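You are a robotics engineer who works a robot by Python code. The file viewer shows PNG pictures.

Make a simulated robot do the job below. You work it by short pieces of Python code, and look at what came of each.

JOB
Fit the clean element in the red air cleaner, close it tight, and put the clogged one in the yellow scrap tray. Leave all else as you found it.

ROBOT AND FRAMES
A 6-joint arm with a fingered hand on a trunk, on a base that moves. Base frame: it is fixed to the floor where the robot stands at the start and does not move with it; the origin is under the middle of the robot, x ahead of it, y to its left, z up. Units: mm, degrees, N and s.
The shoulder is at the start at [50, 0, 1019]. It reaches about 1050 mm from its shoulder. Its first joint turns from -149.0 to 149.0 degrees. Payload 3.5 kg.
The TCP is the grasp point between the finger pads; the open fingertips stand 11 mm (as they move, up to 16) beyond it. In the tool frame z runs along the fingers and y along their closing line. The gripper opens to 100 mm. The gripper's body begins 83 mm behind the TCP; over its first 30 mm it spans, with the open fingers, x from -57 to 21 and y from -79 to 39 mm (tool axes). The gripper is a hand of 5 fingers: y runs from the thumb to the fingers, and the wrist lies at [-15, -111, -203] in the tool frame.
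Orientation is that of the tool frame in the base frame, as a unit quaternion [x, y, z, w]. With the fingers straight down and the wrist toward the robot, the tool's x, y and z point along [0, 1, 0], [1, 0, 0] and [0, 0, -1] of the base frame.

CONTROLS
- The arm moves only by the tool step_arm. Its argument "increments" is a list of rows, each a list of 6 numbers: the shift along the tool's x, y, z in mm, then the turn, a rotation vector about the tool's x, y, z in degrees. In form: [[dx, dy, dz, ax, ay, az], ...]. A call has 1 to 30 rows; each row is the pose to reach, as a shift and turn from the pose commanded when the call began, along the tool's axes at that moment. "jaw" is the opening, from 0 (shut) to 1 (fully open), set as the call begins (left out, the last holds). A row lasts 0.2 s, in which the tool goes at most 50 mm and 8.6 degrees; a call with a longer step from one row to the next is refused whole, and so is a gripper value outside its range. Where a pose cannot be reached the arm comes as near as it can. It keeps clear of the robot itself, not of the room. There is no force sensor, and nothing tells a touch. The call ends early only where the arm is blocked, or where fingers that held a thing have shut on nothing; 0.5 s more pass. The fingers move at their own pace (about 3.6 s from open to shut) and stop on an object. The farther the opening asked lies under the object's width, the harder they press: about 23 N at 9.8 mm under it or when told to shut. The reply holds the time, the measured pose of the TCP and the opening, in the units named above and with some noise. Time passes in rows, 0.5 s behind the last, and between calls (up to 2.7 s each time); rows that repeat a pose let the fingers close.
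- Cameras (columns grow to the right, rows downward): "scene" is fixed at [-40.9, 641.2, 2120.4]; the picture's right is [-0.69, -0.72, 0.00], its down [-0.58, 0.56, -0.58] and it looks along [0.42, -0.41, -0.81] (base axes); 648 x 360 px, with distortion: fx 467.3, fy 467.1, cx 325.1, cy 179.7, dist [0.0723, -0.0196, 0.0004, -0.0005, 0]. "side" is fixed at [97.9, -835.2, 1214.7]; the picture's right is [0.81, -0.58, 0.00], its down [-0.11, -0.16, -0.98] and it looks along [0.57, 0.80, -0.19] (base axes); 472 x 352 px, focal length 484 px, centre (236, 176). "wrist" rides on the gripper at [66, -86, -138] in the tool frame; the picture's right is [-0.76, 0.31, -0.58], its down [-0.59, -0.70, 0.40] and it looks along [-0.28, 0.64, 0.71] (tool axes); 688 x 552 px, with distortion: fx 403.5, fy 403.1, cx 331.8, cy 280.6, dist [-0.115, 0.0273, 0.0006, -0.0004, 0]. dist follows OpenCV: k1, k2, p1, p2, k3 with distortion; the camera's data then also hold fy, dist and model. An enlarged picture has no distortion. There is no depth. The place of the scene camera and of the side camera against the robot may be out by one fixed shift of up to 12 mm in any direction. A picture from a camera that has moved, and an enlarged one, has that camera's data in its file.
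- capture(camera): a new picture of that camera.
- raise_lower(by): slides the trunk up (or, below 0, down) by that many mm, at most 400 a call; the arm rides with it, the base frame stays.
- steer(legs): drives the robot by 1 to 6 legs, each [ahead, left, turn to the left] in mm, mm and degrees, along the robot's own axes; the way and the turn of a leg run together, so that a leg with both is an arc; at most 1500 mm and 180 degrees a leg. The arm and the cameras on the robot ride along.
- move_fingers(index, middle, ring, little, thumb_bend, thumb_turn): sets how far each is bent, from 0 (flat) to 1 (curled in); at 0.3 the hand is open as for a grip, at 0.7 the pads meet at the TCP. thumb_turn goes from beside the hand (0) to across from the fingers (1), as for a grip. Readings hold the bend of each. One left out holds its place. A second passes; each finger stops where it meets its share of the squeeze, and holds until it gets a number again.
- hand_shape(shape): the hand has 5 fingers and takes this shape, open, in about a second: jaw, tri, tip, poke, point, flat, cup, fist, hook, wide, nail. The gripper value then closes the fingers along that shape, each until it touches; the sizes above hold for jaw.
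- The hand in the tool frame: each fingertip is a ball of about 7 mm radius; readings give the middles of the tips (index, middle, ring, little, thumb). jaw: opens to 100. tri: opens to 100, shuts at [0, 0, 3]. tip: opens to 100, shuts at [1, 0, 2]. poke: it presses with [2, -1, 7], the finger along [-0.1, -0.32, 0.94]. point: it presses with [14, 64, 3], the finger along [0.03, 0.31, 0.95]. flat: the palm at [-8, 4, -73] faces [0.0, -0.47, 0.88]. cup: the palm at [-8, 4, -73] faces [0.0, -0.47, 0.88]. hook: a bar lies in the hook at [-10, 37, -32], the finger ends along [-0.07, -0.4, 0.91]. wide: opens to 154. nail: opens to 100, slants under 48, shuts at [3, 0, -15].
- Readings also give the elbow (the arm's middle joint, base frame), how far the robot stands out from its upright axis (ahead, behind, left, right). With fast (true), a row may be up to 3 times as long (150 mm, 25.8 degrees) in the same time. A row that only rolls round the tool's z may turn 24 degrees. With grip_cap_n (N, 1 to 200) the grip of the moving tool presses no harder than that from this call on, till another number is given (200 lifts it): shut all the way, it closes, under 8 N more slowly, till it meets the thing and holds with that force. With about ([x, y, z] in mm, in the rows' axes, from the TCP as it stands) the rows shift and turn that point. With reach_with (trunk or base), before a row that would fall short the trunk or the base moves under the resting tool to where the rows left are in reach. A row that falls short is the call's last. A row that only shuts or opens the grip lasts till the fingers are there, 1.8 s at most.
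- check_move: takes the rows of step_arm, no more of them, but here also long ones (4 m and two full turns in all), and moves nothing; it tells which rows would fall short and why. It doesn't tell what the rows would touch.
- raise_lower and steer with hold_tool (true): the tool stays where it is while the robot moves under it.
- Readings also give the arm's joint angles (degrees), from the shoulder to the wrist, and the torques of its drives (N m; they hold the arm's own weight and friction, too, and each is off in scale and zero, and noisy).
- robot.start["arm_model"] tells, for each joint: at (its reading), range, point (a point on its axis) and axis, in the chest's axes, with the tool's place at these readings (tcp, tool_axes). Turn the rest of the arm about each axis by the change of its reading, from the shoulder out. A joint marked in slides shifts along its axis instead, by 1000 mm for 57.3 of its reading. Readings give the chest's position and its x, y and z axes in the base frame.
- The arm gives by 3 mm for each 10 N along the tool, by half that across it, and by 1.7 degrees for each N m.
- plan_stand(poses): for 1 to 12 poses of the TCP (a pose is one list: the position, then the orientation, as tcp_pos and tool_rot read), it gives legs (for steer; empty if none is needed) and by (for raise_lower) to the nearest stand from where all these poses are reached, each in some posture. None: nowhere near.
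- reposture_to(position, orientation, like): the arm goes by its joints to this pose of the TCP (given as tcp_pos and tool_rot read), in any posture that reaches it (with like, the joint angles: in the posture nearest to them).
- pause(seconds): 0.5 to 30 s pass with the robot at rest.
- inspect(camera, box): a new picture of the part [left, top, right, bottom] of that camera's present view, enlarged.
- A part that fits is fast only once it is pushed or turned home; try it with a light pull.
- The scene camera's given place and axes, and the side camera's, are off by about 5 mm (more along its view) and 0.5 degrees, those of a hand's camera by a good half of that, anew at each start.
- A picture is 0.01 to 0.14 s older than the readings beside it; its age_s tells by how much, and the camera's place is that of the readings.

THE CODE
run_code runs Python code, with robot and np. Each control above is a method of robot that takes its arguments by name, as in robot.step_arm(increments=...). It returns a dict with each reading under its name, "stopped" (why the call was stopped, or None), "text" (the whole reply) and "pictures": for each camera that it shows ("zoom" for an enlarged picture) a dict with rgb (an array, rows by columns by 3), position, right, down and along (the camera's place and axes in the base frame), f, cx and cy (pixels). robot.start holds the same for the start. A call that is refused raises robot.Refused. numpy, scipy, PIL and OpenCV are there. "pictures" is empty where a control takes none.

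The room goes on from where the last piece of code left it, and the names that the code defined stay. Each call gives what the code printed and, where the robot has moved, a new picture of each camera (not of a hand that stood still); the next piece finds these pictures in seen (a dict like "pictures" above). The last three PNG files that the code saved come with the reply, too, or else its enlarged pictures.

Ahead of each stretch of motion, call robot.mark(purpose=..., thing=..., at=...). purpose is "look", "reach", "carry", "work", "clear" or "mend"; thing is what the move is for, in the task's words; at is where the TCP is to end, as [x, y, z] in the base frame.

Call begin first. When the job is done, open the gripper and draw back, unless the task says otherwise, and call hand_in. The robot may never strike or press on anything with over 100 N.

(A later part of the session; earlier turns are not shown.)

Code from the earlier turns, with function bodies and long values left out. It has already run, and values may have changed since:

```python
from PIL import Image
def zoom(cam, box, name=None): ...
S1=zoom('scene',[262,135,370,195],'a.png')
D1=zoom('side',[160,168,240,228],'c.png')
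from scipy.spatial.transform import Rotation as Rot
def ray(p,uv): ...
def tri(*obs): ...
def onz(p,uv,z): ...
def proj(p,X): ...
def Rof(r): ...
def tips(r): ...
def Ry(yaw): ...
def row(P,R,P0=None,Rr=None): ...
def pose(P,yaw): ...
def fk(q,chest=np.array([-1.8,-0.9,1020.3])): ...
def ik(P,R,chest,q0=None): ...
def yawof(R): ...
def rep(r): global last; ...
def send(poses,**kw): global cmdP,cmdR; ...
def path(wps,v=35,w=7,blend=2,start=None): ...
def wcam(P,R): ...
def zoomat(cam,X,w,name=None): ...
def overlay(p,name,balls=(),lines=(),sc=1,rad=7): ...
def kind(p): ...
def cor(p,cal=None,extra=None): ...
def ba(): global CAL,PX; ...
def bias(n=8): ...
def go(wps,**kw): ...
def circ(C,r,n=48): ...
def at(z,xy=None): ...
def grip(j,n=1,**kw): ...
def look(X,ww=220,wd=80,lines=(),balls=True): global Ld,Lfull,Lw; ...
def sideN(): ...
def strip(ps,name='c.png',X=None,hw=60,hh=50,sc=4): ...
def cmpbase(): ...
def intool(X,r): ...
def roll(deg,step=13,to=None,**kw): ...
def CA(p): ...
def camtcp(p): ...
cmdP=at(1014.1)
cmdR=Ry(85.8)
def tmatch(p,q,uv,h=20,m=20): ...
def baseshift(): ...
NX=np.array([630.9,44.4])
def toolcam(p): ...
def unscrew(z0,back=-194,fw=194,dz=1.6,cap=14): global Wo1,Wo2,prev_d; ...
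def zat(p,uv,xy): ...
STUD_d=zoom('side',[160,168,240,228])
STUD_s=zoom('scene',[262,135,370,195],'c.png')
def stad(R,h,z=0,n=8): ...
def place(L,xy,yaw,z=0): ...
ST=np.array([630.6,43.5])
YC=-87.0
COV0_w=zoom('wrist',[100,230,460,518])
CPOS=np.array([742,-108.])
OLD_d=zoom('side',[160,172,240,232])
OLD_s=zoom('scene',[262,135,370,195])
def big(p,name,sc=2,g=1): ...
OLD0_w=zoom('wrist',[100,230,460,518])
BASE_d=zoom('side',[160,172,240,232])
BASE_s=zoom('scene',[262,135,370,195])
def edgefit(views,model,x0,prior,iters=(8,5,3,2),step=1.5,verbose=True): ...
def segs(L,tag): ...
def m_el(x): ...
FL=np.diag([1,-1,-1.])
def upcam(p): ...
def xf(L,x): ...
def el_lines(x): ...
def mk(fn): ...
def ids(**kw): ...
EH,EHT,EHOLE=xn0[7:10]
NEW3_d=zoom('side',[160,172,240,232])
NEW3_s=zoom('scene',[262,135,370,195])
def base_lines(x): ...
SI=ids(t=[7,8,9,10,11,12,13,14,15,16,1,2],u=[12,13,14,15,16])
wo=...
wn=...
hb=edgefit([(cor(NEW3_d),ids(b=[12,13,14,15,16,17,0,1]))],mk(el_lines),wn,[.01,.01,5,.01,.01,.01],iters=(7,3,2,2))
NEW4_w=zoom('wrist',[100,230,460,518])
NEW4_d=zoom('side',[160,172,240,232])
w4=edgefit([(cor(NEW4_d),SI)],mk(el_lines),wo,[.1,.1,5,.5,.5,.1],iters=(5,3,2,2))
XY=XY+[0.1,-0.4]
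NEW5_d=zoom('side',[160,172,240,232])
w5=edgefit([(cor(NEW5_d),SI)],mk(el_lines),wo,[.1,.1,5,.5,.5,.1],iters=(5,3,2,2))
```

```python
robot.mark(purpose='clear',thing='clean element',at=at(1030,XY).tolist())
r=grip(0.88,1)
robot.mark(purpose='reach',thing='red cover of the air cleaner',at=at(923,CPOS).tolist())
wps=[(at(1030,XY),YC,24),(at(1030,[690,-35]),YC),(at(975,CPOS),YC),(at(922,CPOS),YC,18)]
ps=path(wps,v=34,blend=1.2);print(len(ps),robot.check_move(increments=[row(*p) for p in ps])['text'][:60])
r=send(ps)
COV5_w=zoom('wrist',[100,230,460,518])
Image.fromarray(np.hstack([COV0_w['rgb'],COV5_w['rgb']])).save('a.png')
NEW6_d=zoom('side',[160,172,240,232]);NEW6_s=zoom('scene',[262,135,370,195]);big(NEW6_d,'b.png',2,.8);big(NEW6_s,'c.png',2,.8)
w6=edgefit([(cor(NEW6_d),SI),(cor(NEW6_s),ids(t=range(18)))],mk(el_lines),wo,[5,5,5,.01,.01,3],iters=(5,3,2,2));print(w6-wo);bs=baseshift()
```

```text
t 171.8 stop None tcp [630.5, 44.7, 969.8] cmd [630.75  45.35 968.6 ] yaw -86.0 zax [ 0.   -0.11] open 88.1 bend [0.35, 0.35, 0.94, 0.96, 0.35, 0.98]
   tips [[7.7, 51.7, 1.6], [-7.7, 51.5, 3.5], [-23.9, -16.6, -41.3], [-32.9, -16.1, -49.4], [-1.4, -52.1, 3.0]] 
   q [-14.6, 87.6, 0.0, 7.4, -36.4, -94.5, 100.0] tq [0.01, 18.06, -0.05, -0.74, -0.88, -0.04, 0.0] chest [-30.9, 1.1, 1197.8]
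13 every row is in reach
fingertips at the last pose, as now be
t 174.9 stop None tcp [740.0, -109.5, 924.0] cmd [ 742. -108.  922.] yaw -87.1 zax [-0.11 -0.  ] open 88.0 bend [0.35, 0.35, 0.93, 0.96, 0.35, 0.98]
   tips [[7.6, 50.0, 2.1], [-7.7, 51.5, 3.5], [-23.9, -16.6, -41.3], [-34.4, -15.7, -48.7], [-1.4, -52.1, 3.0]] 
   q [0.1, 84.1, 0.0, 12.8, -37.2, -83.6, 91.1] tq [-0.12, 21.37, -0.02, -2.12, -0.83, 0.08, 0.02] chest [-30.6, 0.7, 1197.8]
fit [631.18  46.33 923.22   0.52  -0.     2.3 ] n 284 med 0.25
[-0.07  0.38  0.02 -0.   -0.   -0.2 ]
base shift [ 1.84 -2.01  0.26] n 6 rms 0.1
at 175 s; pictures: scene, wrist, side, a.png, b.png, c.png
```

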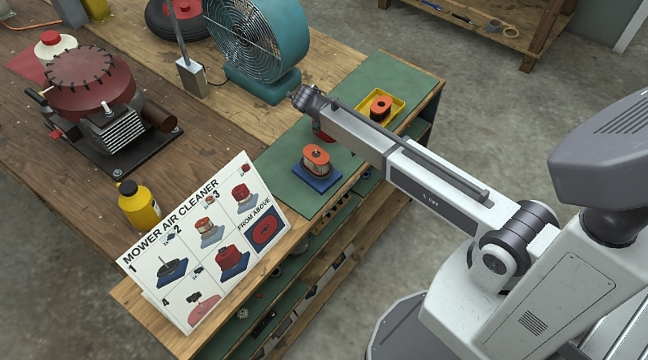

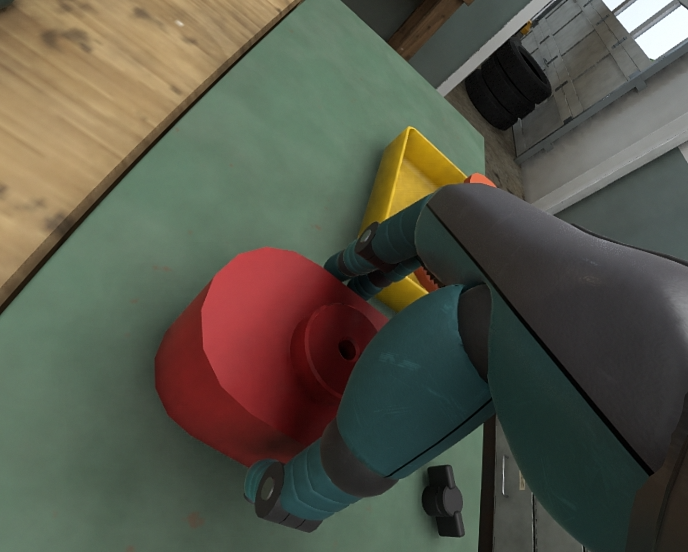

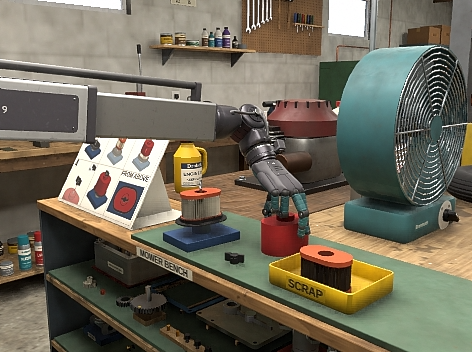

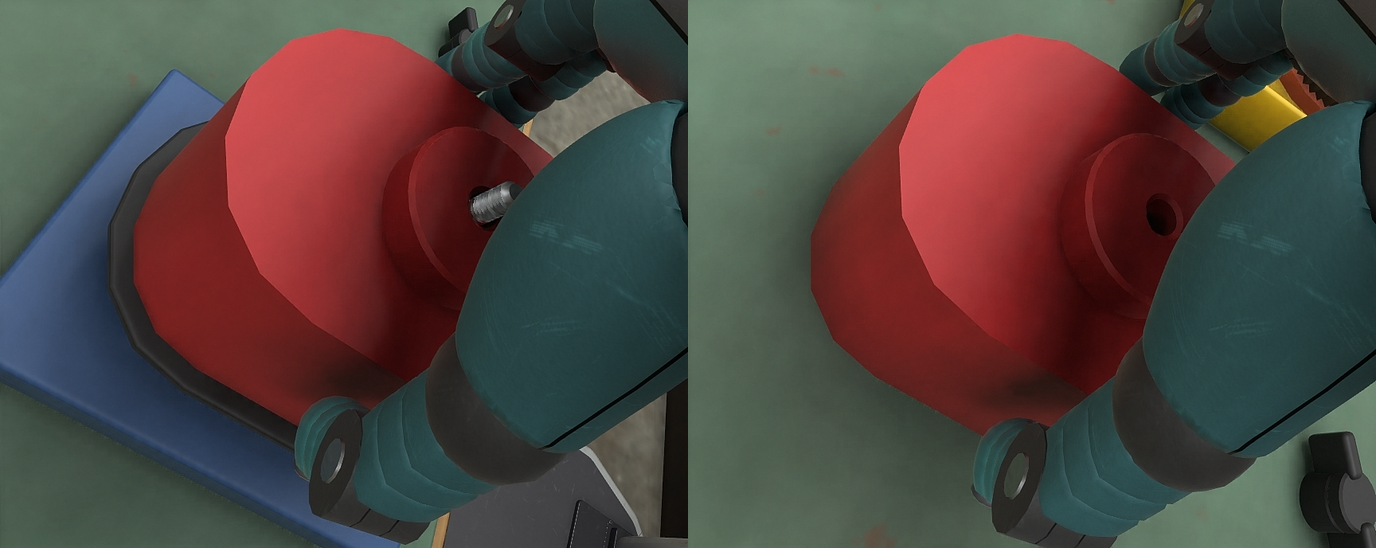

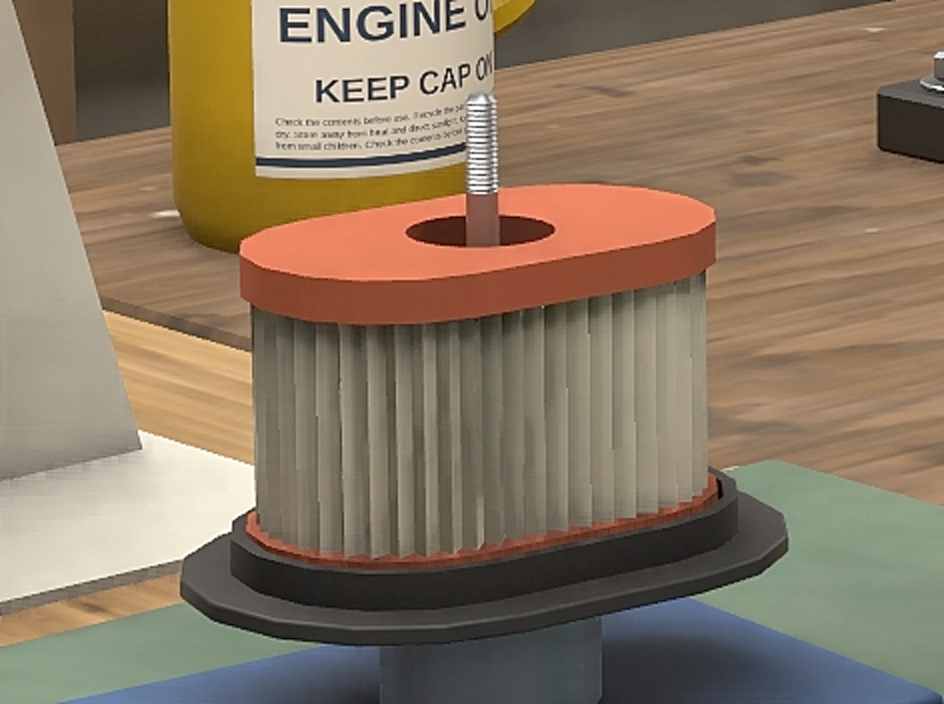

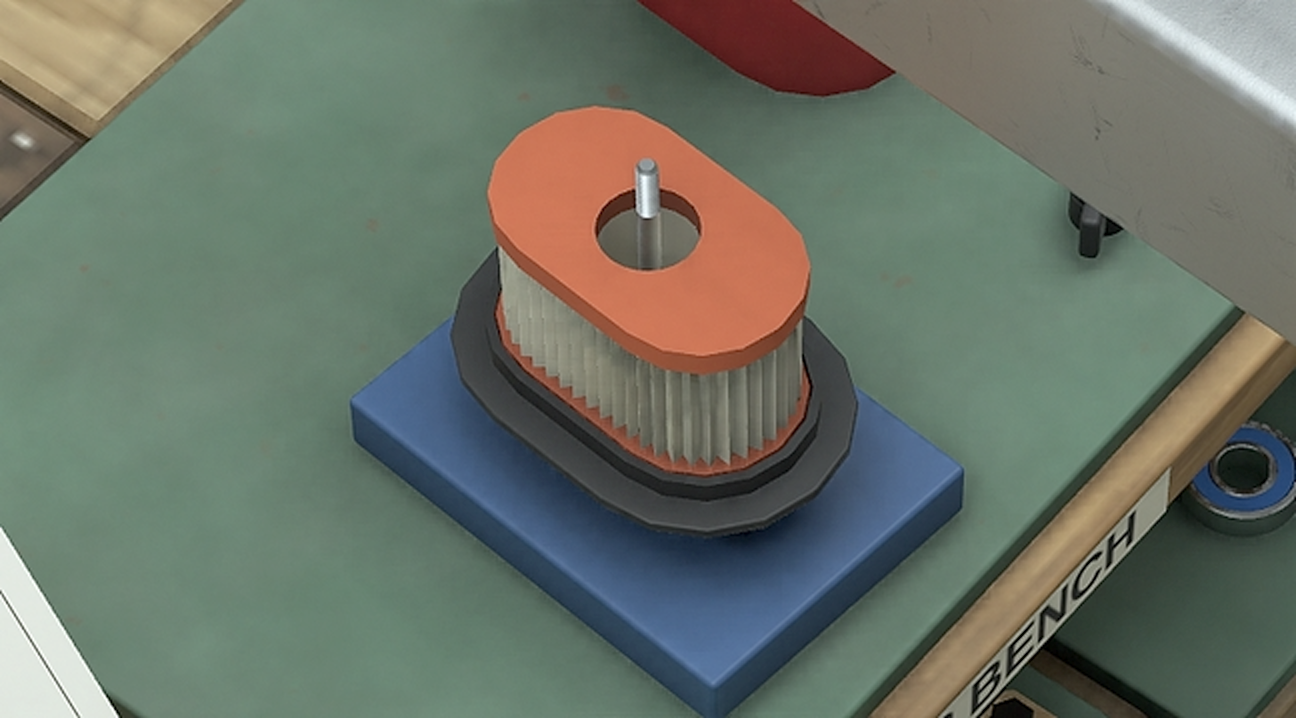

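```python
r=grip(0,1,grip_cap_n=16)
robot.mark(purpose='carry',thing='red cover of the air cleaner',at=at(973).tolist())
wps=[(at(934,CPOS),YC,10),(at(1025,CPOS),YC,28),(at(1076,[690,-40]),YC),(at(1073,NX+[-.5,-.8]),YC)]
ps=path(wps,v=34,blend=1.5);print(len(ps),robot.check_move(increments=[row(*p) for p in ps])['text'][:60])
r=send(ps)
COV6_w=zoom('wrist',[100,230,460,518]);COV6_W=zoom('wrist',[20,220,420,540]);COV6_d=zoomat('side',at(990),140)
CR,CHT,CBH,CHOLE=35.3,65,11,4.6
def cov_lines(x):
    R,H,bh,hr=(x[6:10] if len(x)>6 else (CR,CHT,CBH,CHOLE))
    return {'t':xf(stad(R,EH,H),x),'b':xf(stad(R,EH,0),x),'h':xf(circ([0,0,H+bh],hr,12),x)}
# size of the cover from the first fixed-camera pictures
CS=ids(t=range(18),b=[12,13,14,15,16,17,0,1]);CC=ids(t=range(18),b=[7,8,9,10,11,12,13,14])
wc0=edgefit([(cor(STUD_d),CS),(cor(STUD_s),CC)],mk(cov_lines),np.r_[wo[:2],921.5,.5,0,2.5,CR,CHT,CBH,CHOLE],[5,5,5,.1,.1,3,1,2,1,1],iters=(6,4,2,2))
CR,CHT=wc0[6:8]
CI=ids(t=[0,1,2,3,4,5,6,7,8,17],b=[4,5,6,7,8])
xc0=edgefit([(upcam(COV0_w),CI)],mk(cov_lines),np.r_[.5,1,-52,0,0,0],[5,5,5,5,5,5],iters=(10,6,4,2,2))
xc5=edgefit([(upcam(COV5_w),CI)],mk(cov_lines),xc0+[1,2,0,0,0,0],[5,5,5,5,5,5],iters=(10,6,4,2,2))
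xc6=edgefit([(upcam(COV6_w),CI)],mk(cov_lines),xc5,[5,5,5,5,5,5],iters=(10,6,4,2,2))
overlay(upcam(COV0_w),'c.png',(),cov_lines(xc0).values(),1.5)
overlay(upcam(COV6_w),'a.png',(),cov_lines(xc6).values(),1.5);big(COV6_d,'b.png',2)
```

```text
t 177.3 stop None tcp [741.4, -110.8, 923.6] cmd [ 742. -108.  922.] yaw -87.3 zax [0.11 0.23] open 64.9 bend [0.43, 0.46, 1.0, 1.0, 0.43, 0.99]
   tips [[7.8, 40.3, 3.5], [-8.7, 37.8, 4.6], [-23.5, -19.4, -51.8], [-31.5, -18.3, -61.4], [-0.1, -43.1, 2.6]] 
   q [0.1, 84.2, 0.0, 12.9, -37.0, -83.6, 91.1] tq [-0.9, 18.67, -0.04, -2.96, -0.63, 0.0, -0.04] chest [-30.7, 0.7, 1197.8]
12 every row is in reach
fingertips at the last pose, as now be
t 180.8 stop None tcp [630.3, 42.3, 1076.3] cmd [ 630.4   43.6 1073. ] yaw -87.3 zax [-0.11 -0.12] open 65.7 bend [0.43, 0.46, 1.0, 1.0, 0.43, 0.99]
   tips [[10.2, 39.8, 4.2], [-8.9, 36.9, 2.9], [-24.4, -20.0, -55.3], [-32.2, -17.1, -62.4], [-0.1, -43.1, 2.6]] 
   q [-14.4, 97.5, 0.0, 7.8, -37.1, -103.0, 94.6] tq [0.09, 19.01, -0.11, 4.03, -0.95, 0.03, -0.02] chest [-30.8, 1.1, 1197.8]
fit [632.37  44.15 919.39  -0.93  -0.42   3.26  35.27  66.41  11.     4.6 ] n 429 med 0.25
fit [  1.13   1.43 -52.22  -0.26   0.19  -0.31] n 167 med 0.21
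fit [  2.35   3.68 -52.84  -0.48   0.2    0.03] n 175 med 0.22
fit [ -0.56   2.07 -53.19  -1.52   2.38   0.11] n 161 med 0.24
at 181 s; pictures: scene, wrist, side, c.png, a.png, b.png
```

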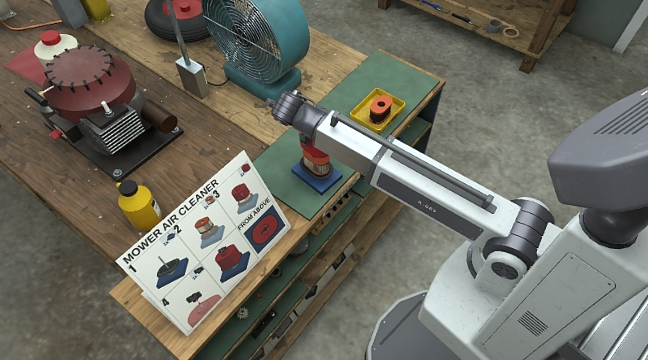

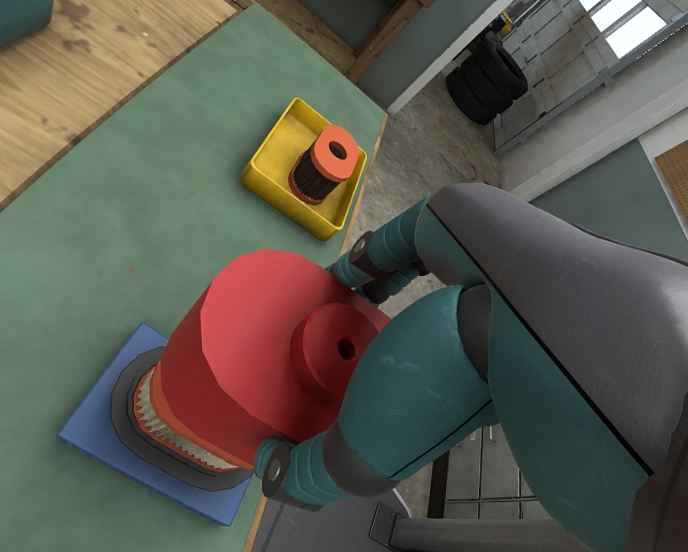

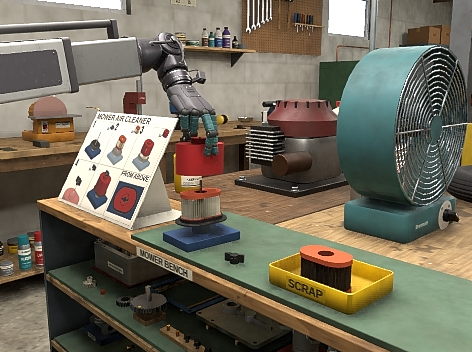

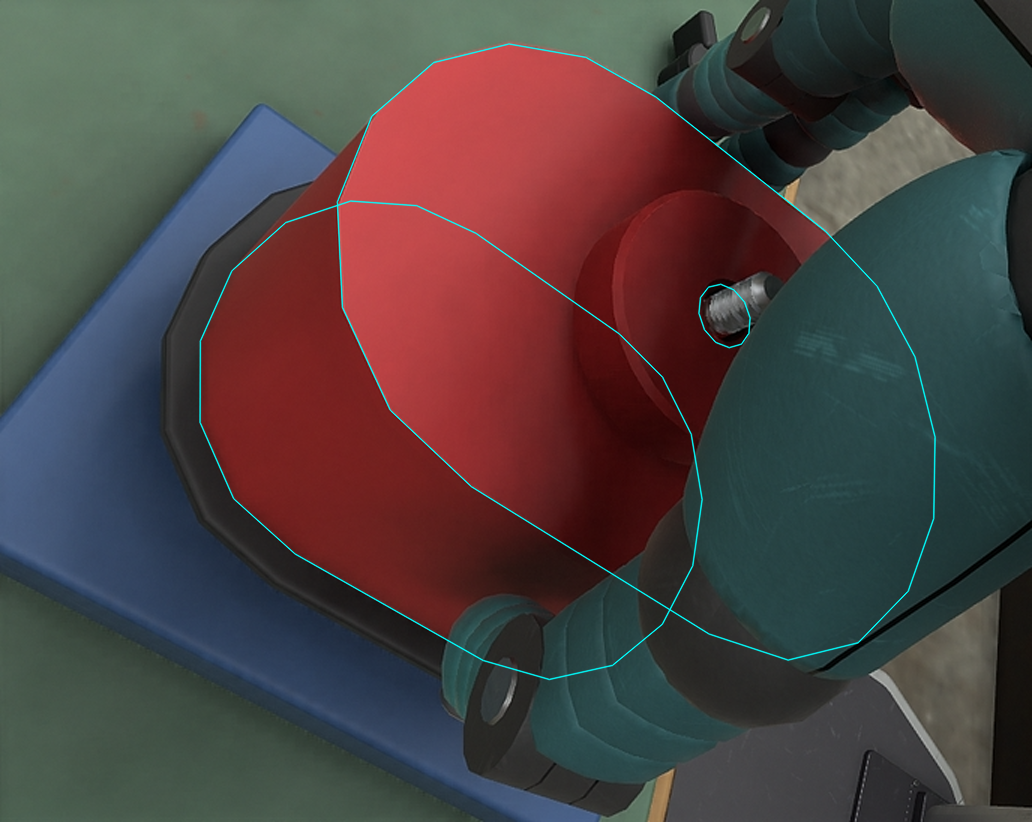

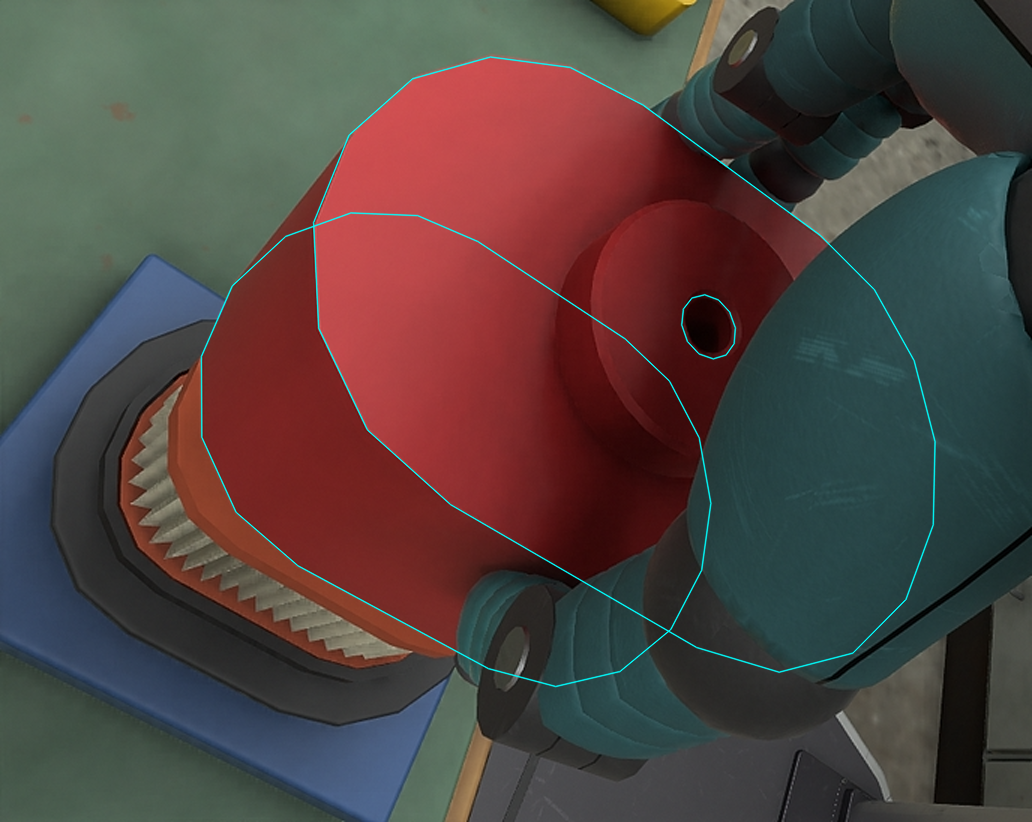

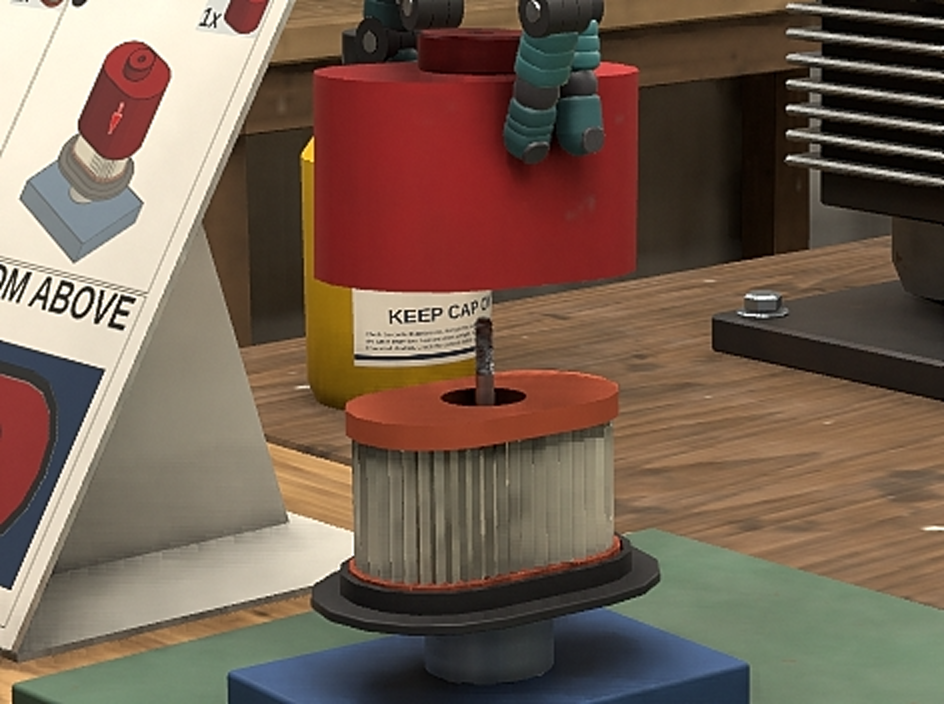

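```python
def T(P,R): M=np.eye(4);M[:3,:3]=R;M[:3,3]=P;return M
def Tx(x): return T(x[:3],Rot.from_rotvec(x[3:6],degrees=True).as_matrix())
print('stud in OLD0',onz(upcam(OLD0_w),(766/1.5,293/1.5),32.9),'cover hole in COV0',xf(np.array([[0,0,CHT+11]]),xc0))
Wcov=T(at(971),Ry(YC)@FL)@Tx(xc0);Wcov[:2,3]+=[-0.4,-0.6]
def hand_for(x,dz,dxy=(0,0)):
    M=Wcov.copy();M[:3,3]+=np.r_[dxy,dz];H=M@np.linalg.inv(Tx(x));return H[:3,3],H[:3,:3]@FL
P1,R1=hand_for(xc6,80);P2,R2=hand_for(xc6,31);print(P2,R2[:2,2]*57.3)
r=go([(P1,R1,14),(P2,R2,14)],blend=1.2)
COV7_w=zoom('wrist',[100,230,460,518]);COV7_d=zoom('side',[160,162,240,222]);COV7_s=zoom('scene',[262,135,370,195])
xc7=edgefit([(upcam(COV7_w),CI)],mk(cov_lines),xc6,[5,5,5,5,5,5],iters=(6,4,2,2))
L=cov_lines(np.r_[wc0[:2],wc0[2]+31,wc0[3:6]])
overlay(cor(COV7_d),'b.png',(),L.values(),2);overlay(cor(STUD_d),'c.png',(),cov_lines(wc0).values(),2);big(COV7_w,'a.png',1.5,.7)
```

```text
stud in OLD0 [ 0.61  0.26 32.9 ] cover hole in COV0 [[ 1.39  1.77 25.19]]
[ 630.23   41.98 1002.89] [2.14 1.37]
t 182.5 stop None tcp [630.2, 40.1, 1005.2] cmd [ 630.23   41.98 1002.89] yaw -87.6 zax [1.8  1.41] open 65.6 bend [0.43, 0.45, 1.0, 1.0, 0.43, 0.99]
   tips [[7.9, 41.0, 4.2], [-8.2, 38.4, 4.1], [-24.4, -20.0, -55.3], [-32.2, -17.1, -62.4], [-0.1, -43.1, 2.6]] 
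   q [-13.9, 91.0, 0.0, 7.0, -35.4, -96.1, 99.9] tq [0.05, 19.09, -0.02, 0.44, -0.92, 0.07, 0.03] chest [-30.8, 1.1, 1197.8]
fit [  2.42   2.32 -53.36  -1.24  -0.62   0.59] n 164 med 0.22
at 183 s; pictures: scene, wrist, side, b.png, c.png, a.png
```

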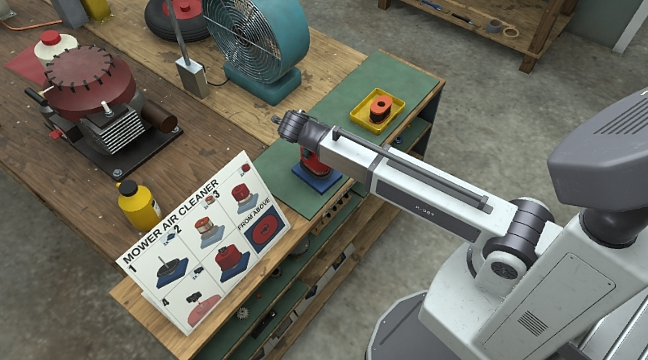

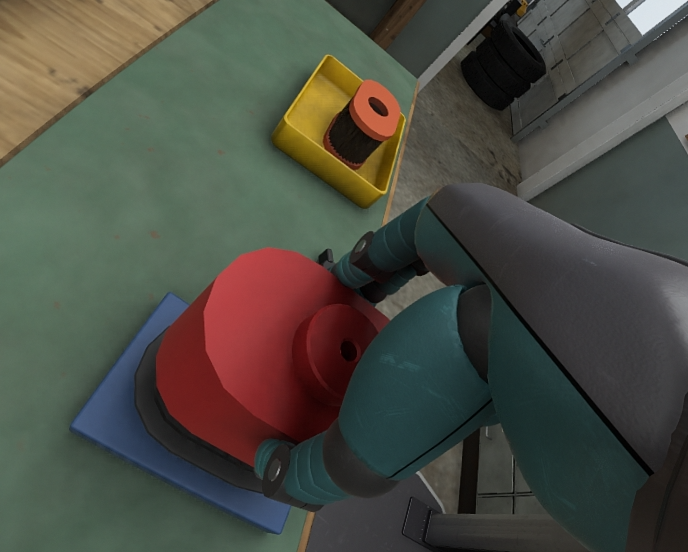

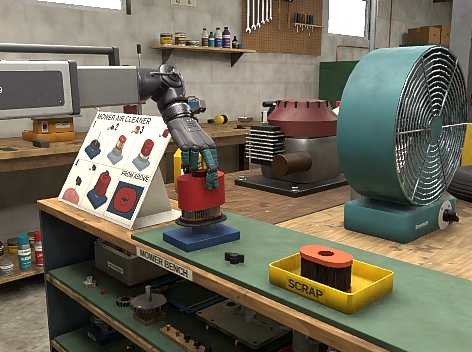

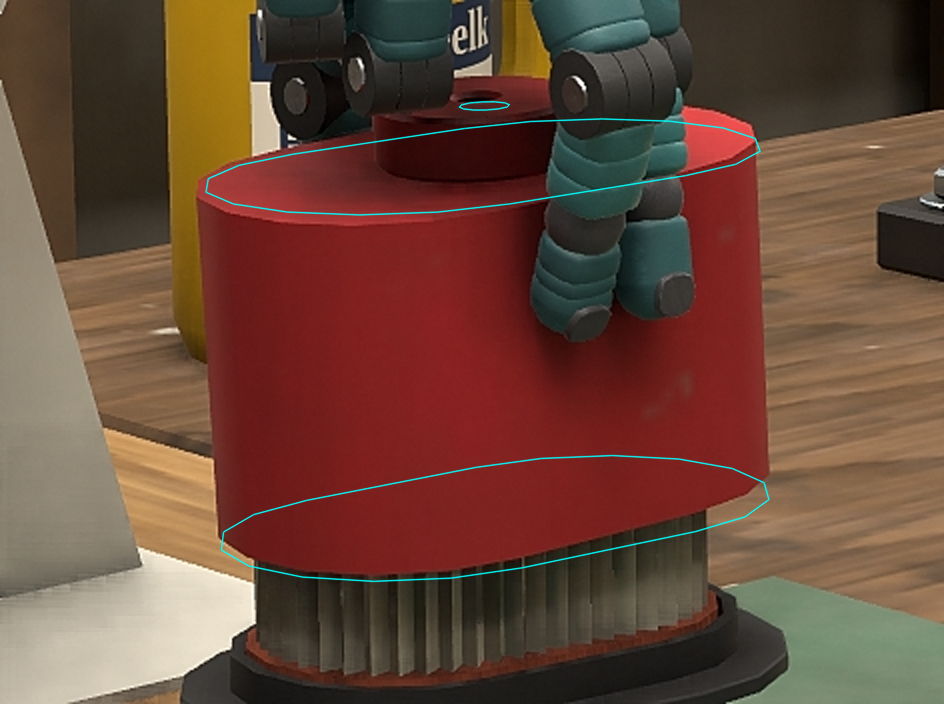

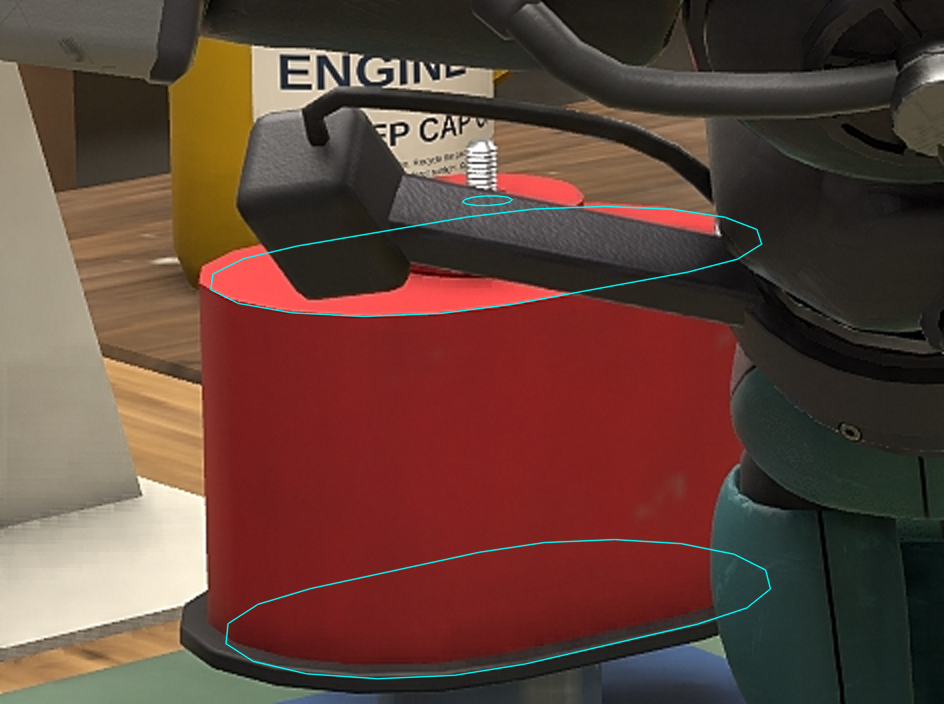

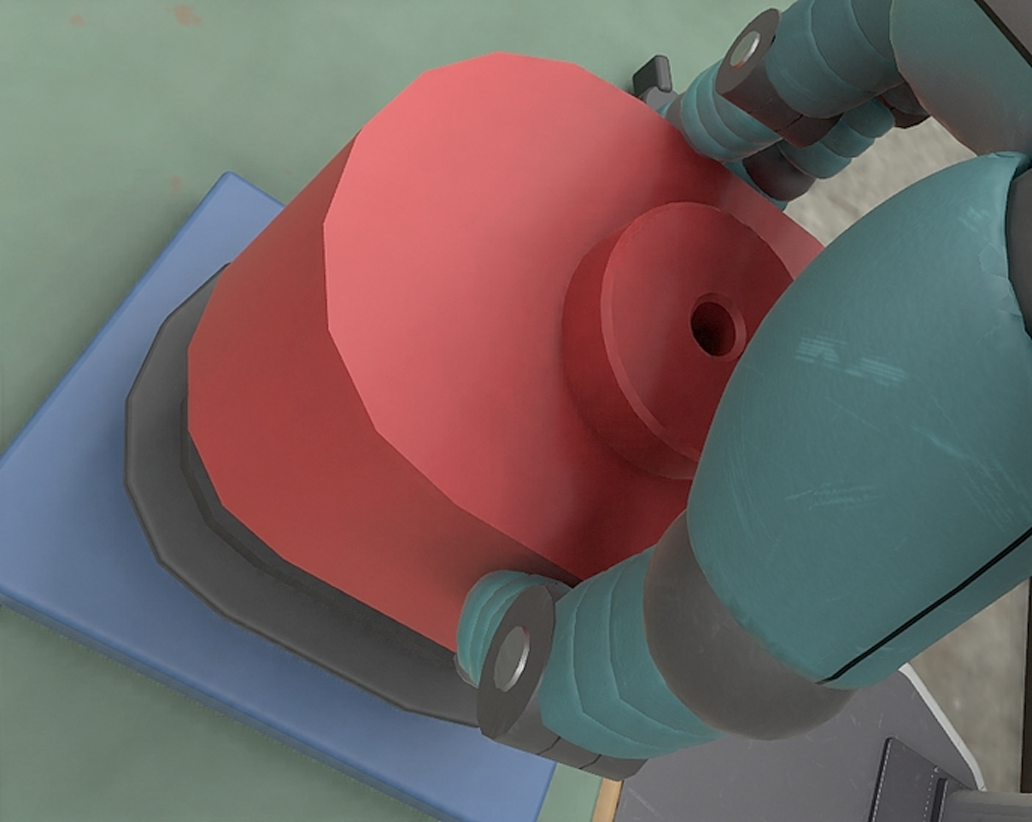

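```python
wcA=edgefit([(cor(D1),CS),(cor(S1),CC)],mk(cov_lines),np.r_[wo[:2]-[1.8,-2.05],921.5,.3,0,2.3,35.3,65,CBH,CHOLE],[5,5,5,.1,.1,3,1,2,1,1],iters=(6,4,2,2))
CR,CHT=wcA[6:8];CBH=12
wcS=wcA[:6]+[1.83,-2.05,0,0,0,.25];print('seated ref',wcS)
STUDW=tri((cor(BASE_d),(241,47)),(cor(BASE_s),(323.2,81.5)))[0];print('stud',STUDW,'hole in ref',xf(np.array([[0,0,CHT]]),wcS))
xc0=edgefit([(upcam(COV0_w),CI)],mk(cov_lines),xc0,[5,5,5,5,5,5],iters=(6,4,2,2))
CSh=ids(t=[7,8,9,10,11,12,13,14,15,16,1,2],b=[12,13,14,15,16,17,0,1])
def covnow(dz,x0):
    global Cw,Cd,Cs
    Cw=zoom('wrist',[100,230,460,518]);Cd=zoom('side',[160,162,240,222]);Cs=zoom('scene',[262,135,370,195])
    xc=edgefit([(upcam(Cw),CI)],mk(cov_lines),x0,[5,5,5,5,5,5],iters=(12,8,6,4,2,2))
    M=T(cmdP,cmdR@FL)@Tx(xc);M0=T(at(971),Ry(YC)@FL)@Tx(xc0)
    dW=np.r_[M[:3,3]-M0[:3,3],Rot.from_matrix(M[:3,:3]@M0[:3,:3].T).as_rotvec(degrees=True)]
    print('by wrist+cmd: bottom',dW,'ceiling',(M@[0,0,62,1]-M0@[0,0,62,1])[:3])
    w=edgefit([(cor(Cd),CSh),(cor(Cs),ids(b=[7,8,9,10]))],mk(cov_lines),wcS+dW,[3,3,3,1,1,1],iters=(6,4,2,2))
    print('by fixed cams: bottom',w-wcS,'ceiling',xf(np.array([[0,0,62.]]),w)-xf(np.array([[0,0,62.]]),wcS))
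    overlay(cor(Cd),'a.png',(),cov_lines(w).values(),2);overlay(cor(Cs),'b.png',(),[cov_lines(w)['b']],2)
    return xc,dW,w
xc7,dW,w7=covnow(31,xc7)
overlay(cor(D1),'c.png',(),cov_lines(wcA[:6]).values(),2)
```

```text
fit [629.82  47.44 922.15   0.05  -0.2    2.43  35.55  64.05  11.     4.6 ] n 497 med 0.19
seated ref [631.65  45.39 922.15   0.05  -0.2    2.68]
stud [ 631.31   45.25 1008.18] hole in ref [[631.42  45.33 986.21]]
fit [  1.31   1.77 -50.08   0.25  -0.09  -0.09] n 169 med 0.25
fit [  2.65   2.58 -51.4   -0.78  -0.96   0.78] n 164 med 0.26
by wrist+cmd: bottom [ 2.56 -0.34 30.78  0.37 -3.06  0.42] ceiling [-0.75 -0.76 30.68]
fit [632.56  44.91 954.13   1.06  -2.76   3.29] n 251 med 0.25
by fixed cams: bottom [ 0.91 -0.48 31.97  1.01 -2.55  0.61] ceiling [[-1.82 -1.65 31.89]]
at 183 s; pictures: a.png, b.png, c.png
```

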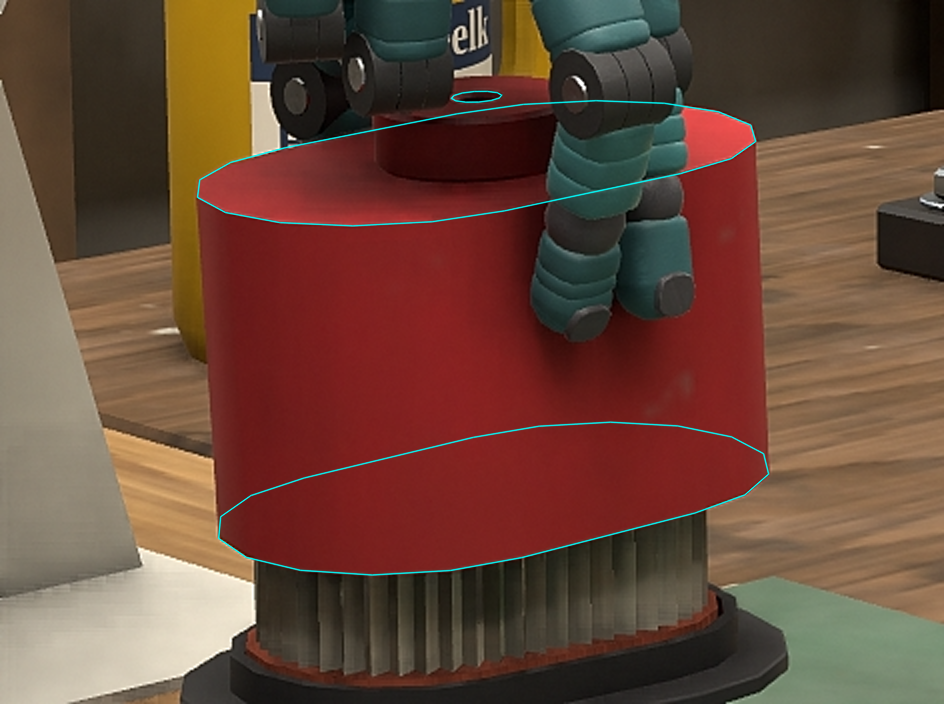

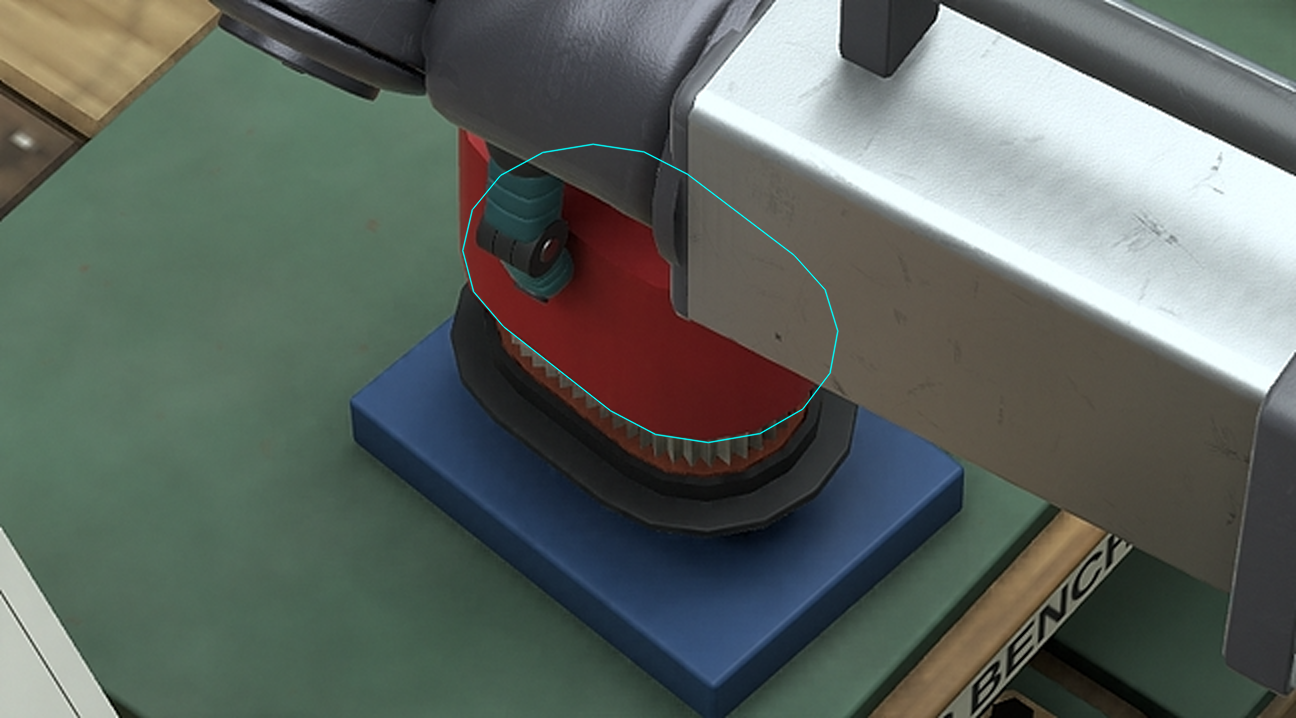

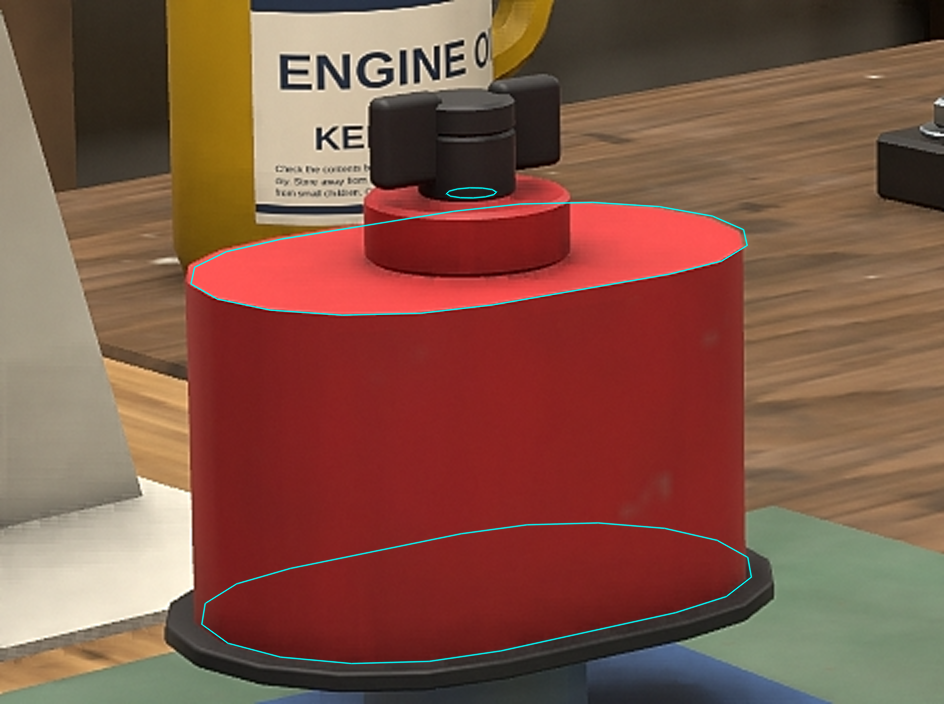

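```python
def adj(pivot,rv,d):
    R=Rot.from_rotvec(rv,degrees=True).as_matrix();return pivot+R@(cmdP-pivot)+np.array(d),R@cmdR
piv=(T(cmdP,cmdR@FL)@Tx(xc7)@[0,0,62,1])[:3]
rv=[-0.7,2.6,-0.5]
r=send([adj(piv,rv,[1.4,1.05,-z]) for z in (3,7,12,19)])
xc8,dW,w8=covnow(13,xc7);big(Cw,'c.png',1.5,.7)
```

```text
t 183.9 stop None tcp [630.9, 41.9, 986.2] cmd [631.12  42.91 983.99] yaw -88.2 zax [-0.47  0.68] open 65.5 bend [0.43, 0.46, 1.0, 1.0, 0.43, 0.99]
   tips [[7.9, 41.0, 4.2], [-7.9, 36.8, 4.1], [-24.4, -20.0, -55.3], [-32.2, -17.1, -62.4], [0.1, -42.8, 2.8]] 
   q [-14.0, 89.2, 0.0, 7.6, -35.5, -96.8, 100.1] tq [0.17, 18.83, -0.01, -0.32, -0.93, 0.01, 0.03] chest [-30.8, 1.1, 1197.8]
fit [  2.52   2.6  -51.34  -0.77  -0.83   0.71] n 162 med 0.26
by wrist+cmd: bottom [ 1.01 -0.05 11.75 -0.33 -0.34 -0.14] ceiling [ 0.65  0.31 11.75]
fit [631.59  45.75 934.05   0.41  -0.37   2.71] n 245 med 0.24
by fixed cams: bottom [-0.06  0.36 11.89  0.36 -0.17  0.03] ceiling [[-0.23 -0.03 11.89]]
at 184 s; pictures: scene, wrist, side, a.png, b.png, c.png
```

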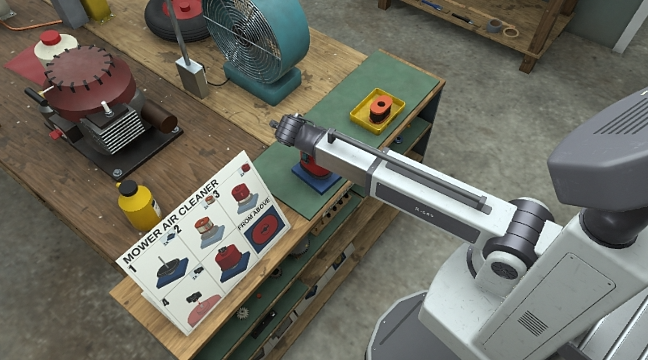

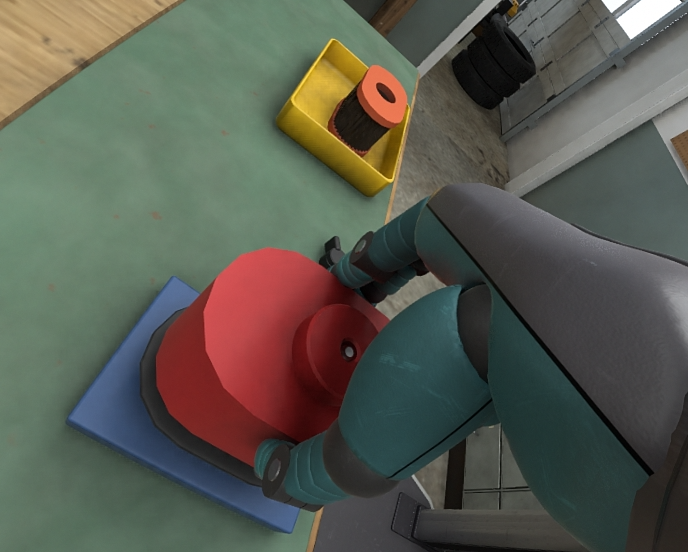

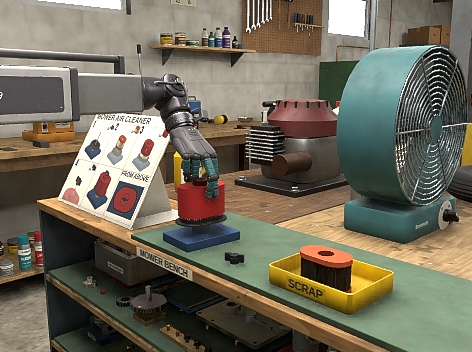

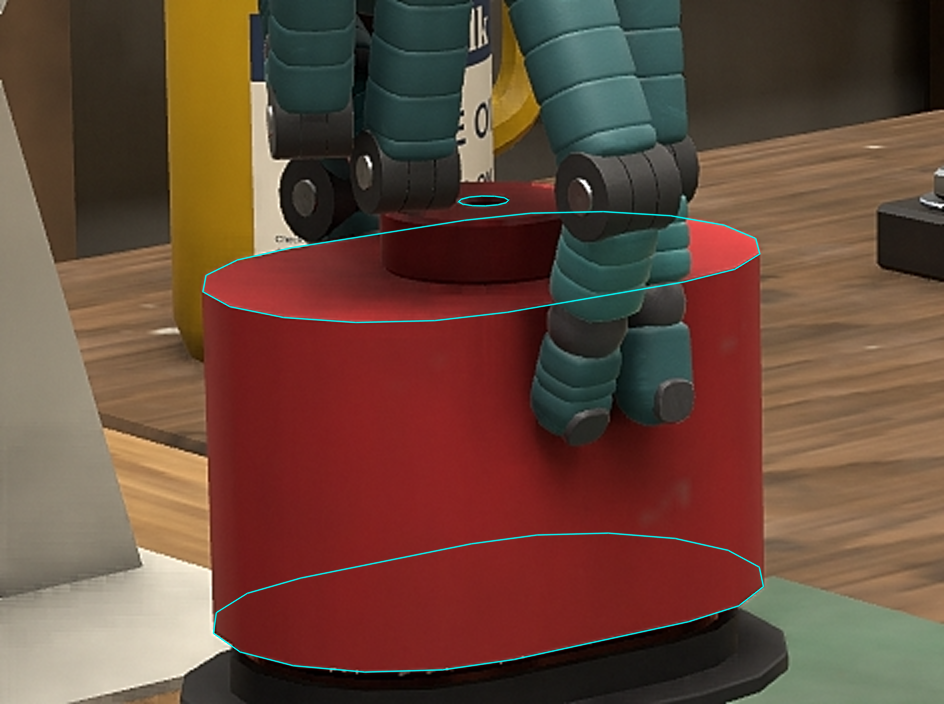

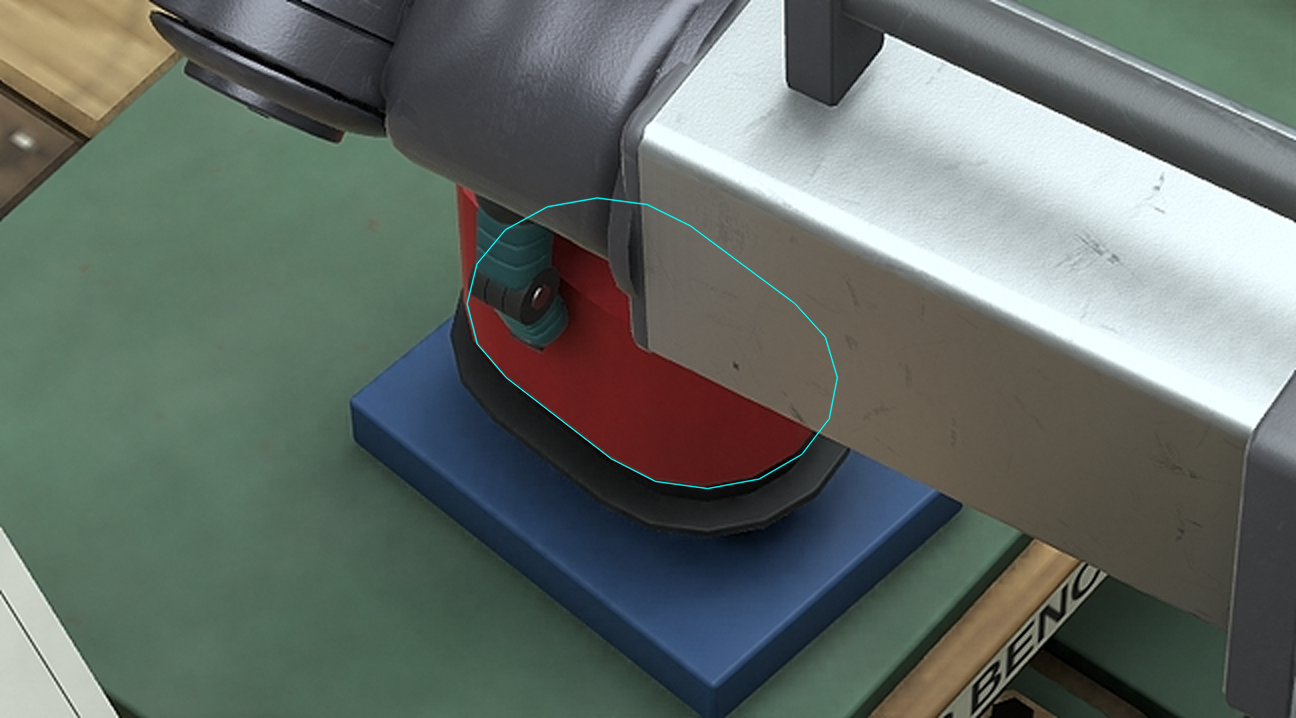

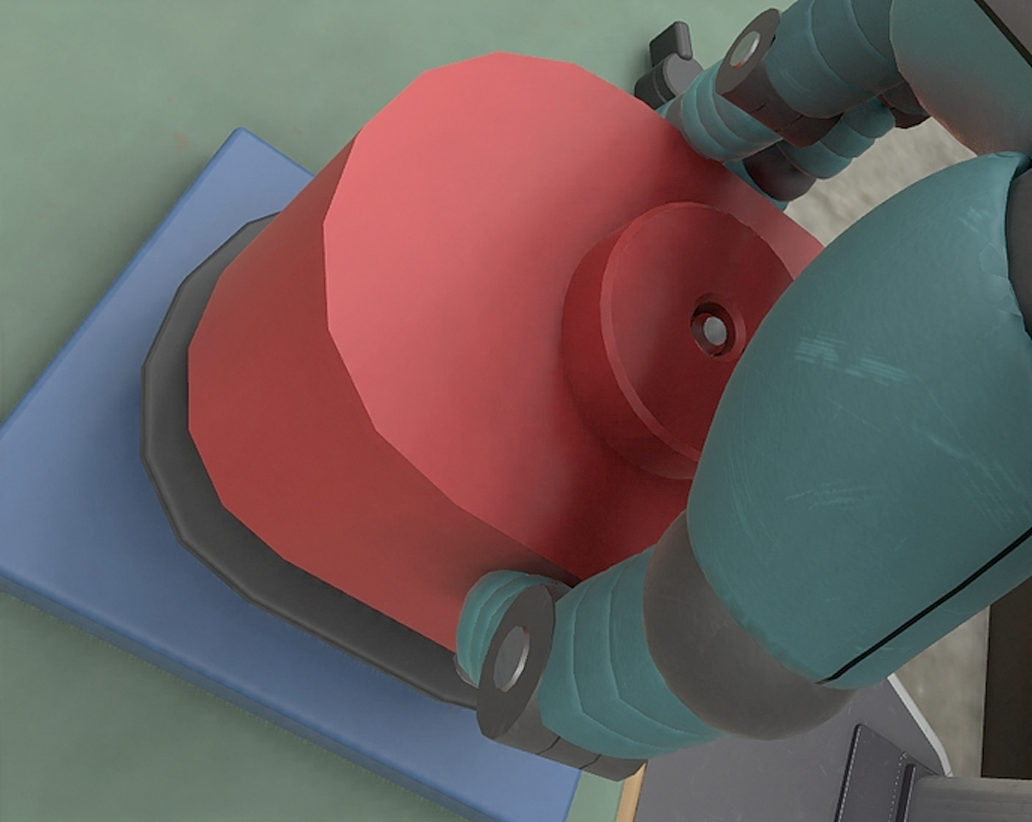

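```python
r=send([(cmdP+[-0.2,-0.2,-z],cmdR) for z in (3,6.5,10,12.5,14.5)])
xc9,dW,w9=covnow(0,xc8);big(Cw,'c.png',1.5,.7)
big(zoom('side',[160,168,240,228]),'a.png',2,.8)
```

```text
t 185.2 stop None tcp [630.4, 41.0, 973.9] cmd [630.92  42.71 969.49] yaw -88.3 zax [-0.36  0.8 ] open 65.6 bend [0.43, 0.46, 1.0, 1.0, 0.43, 0.99]
   tips [[9.1, 39.5, 3.6], [-7.9, 36.8, 4.1], [-24.4, -20.0, -55.3], [-32.2, -17.1, -62.4], [-0.2, -42.3, 3.2]] 
   q [-14.0, 88.1, 0.0, 7.6, -35.4, -95.9, 100.8] tq [-0.34, 15.89, -0.08, -0.36, -0.27, -0.01, -0.07] chest [-31.2, 1.0, 1197.9]
fit [  2.08   2.65 -51.29  -0.75  -0.38   0.62] n 161 med 0.26
by wrist+cmd: bottom [ 0.37 -0.22 -2.7  -0.33  0.12 -0.23] ceiling [ 0.5   0.14 -2.7 ]
fit [629.63  44.76 920.11   1.24   0.82   3.41] n 79 med 0.29
by fixed cams: bottom [-2.02 -0.63 -2.04  1.19  1.02  0.73] ceiling [[-0.87 -1.88 -2.06]]
at 185 s; pictures: scene, wrist, side, b.png, c.png, a.png
```

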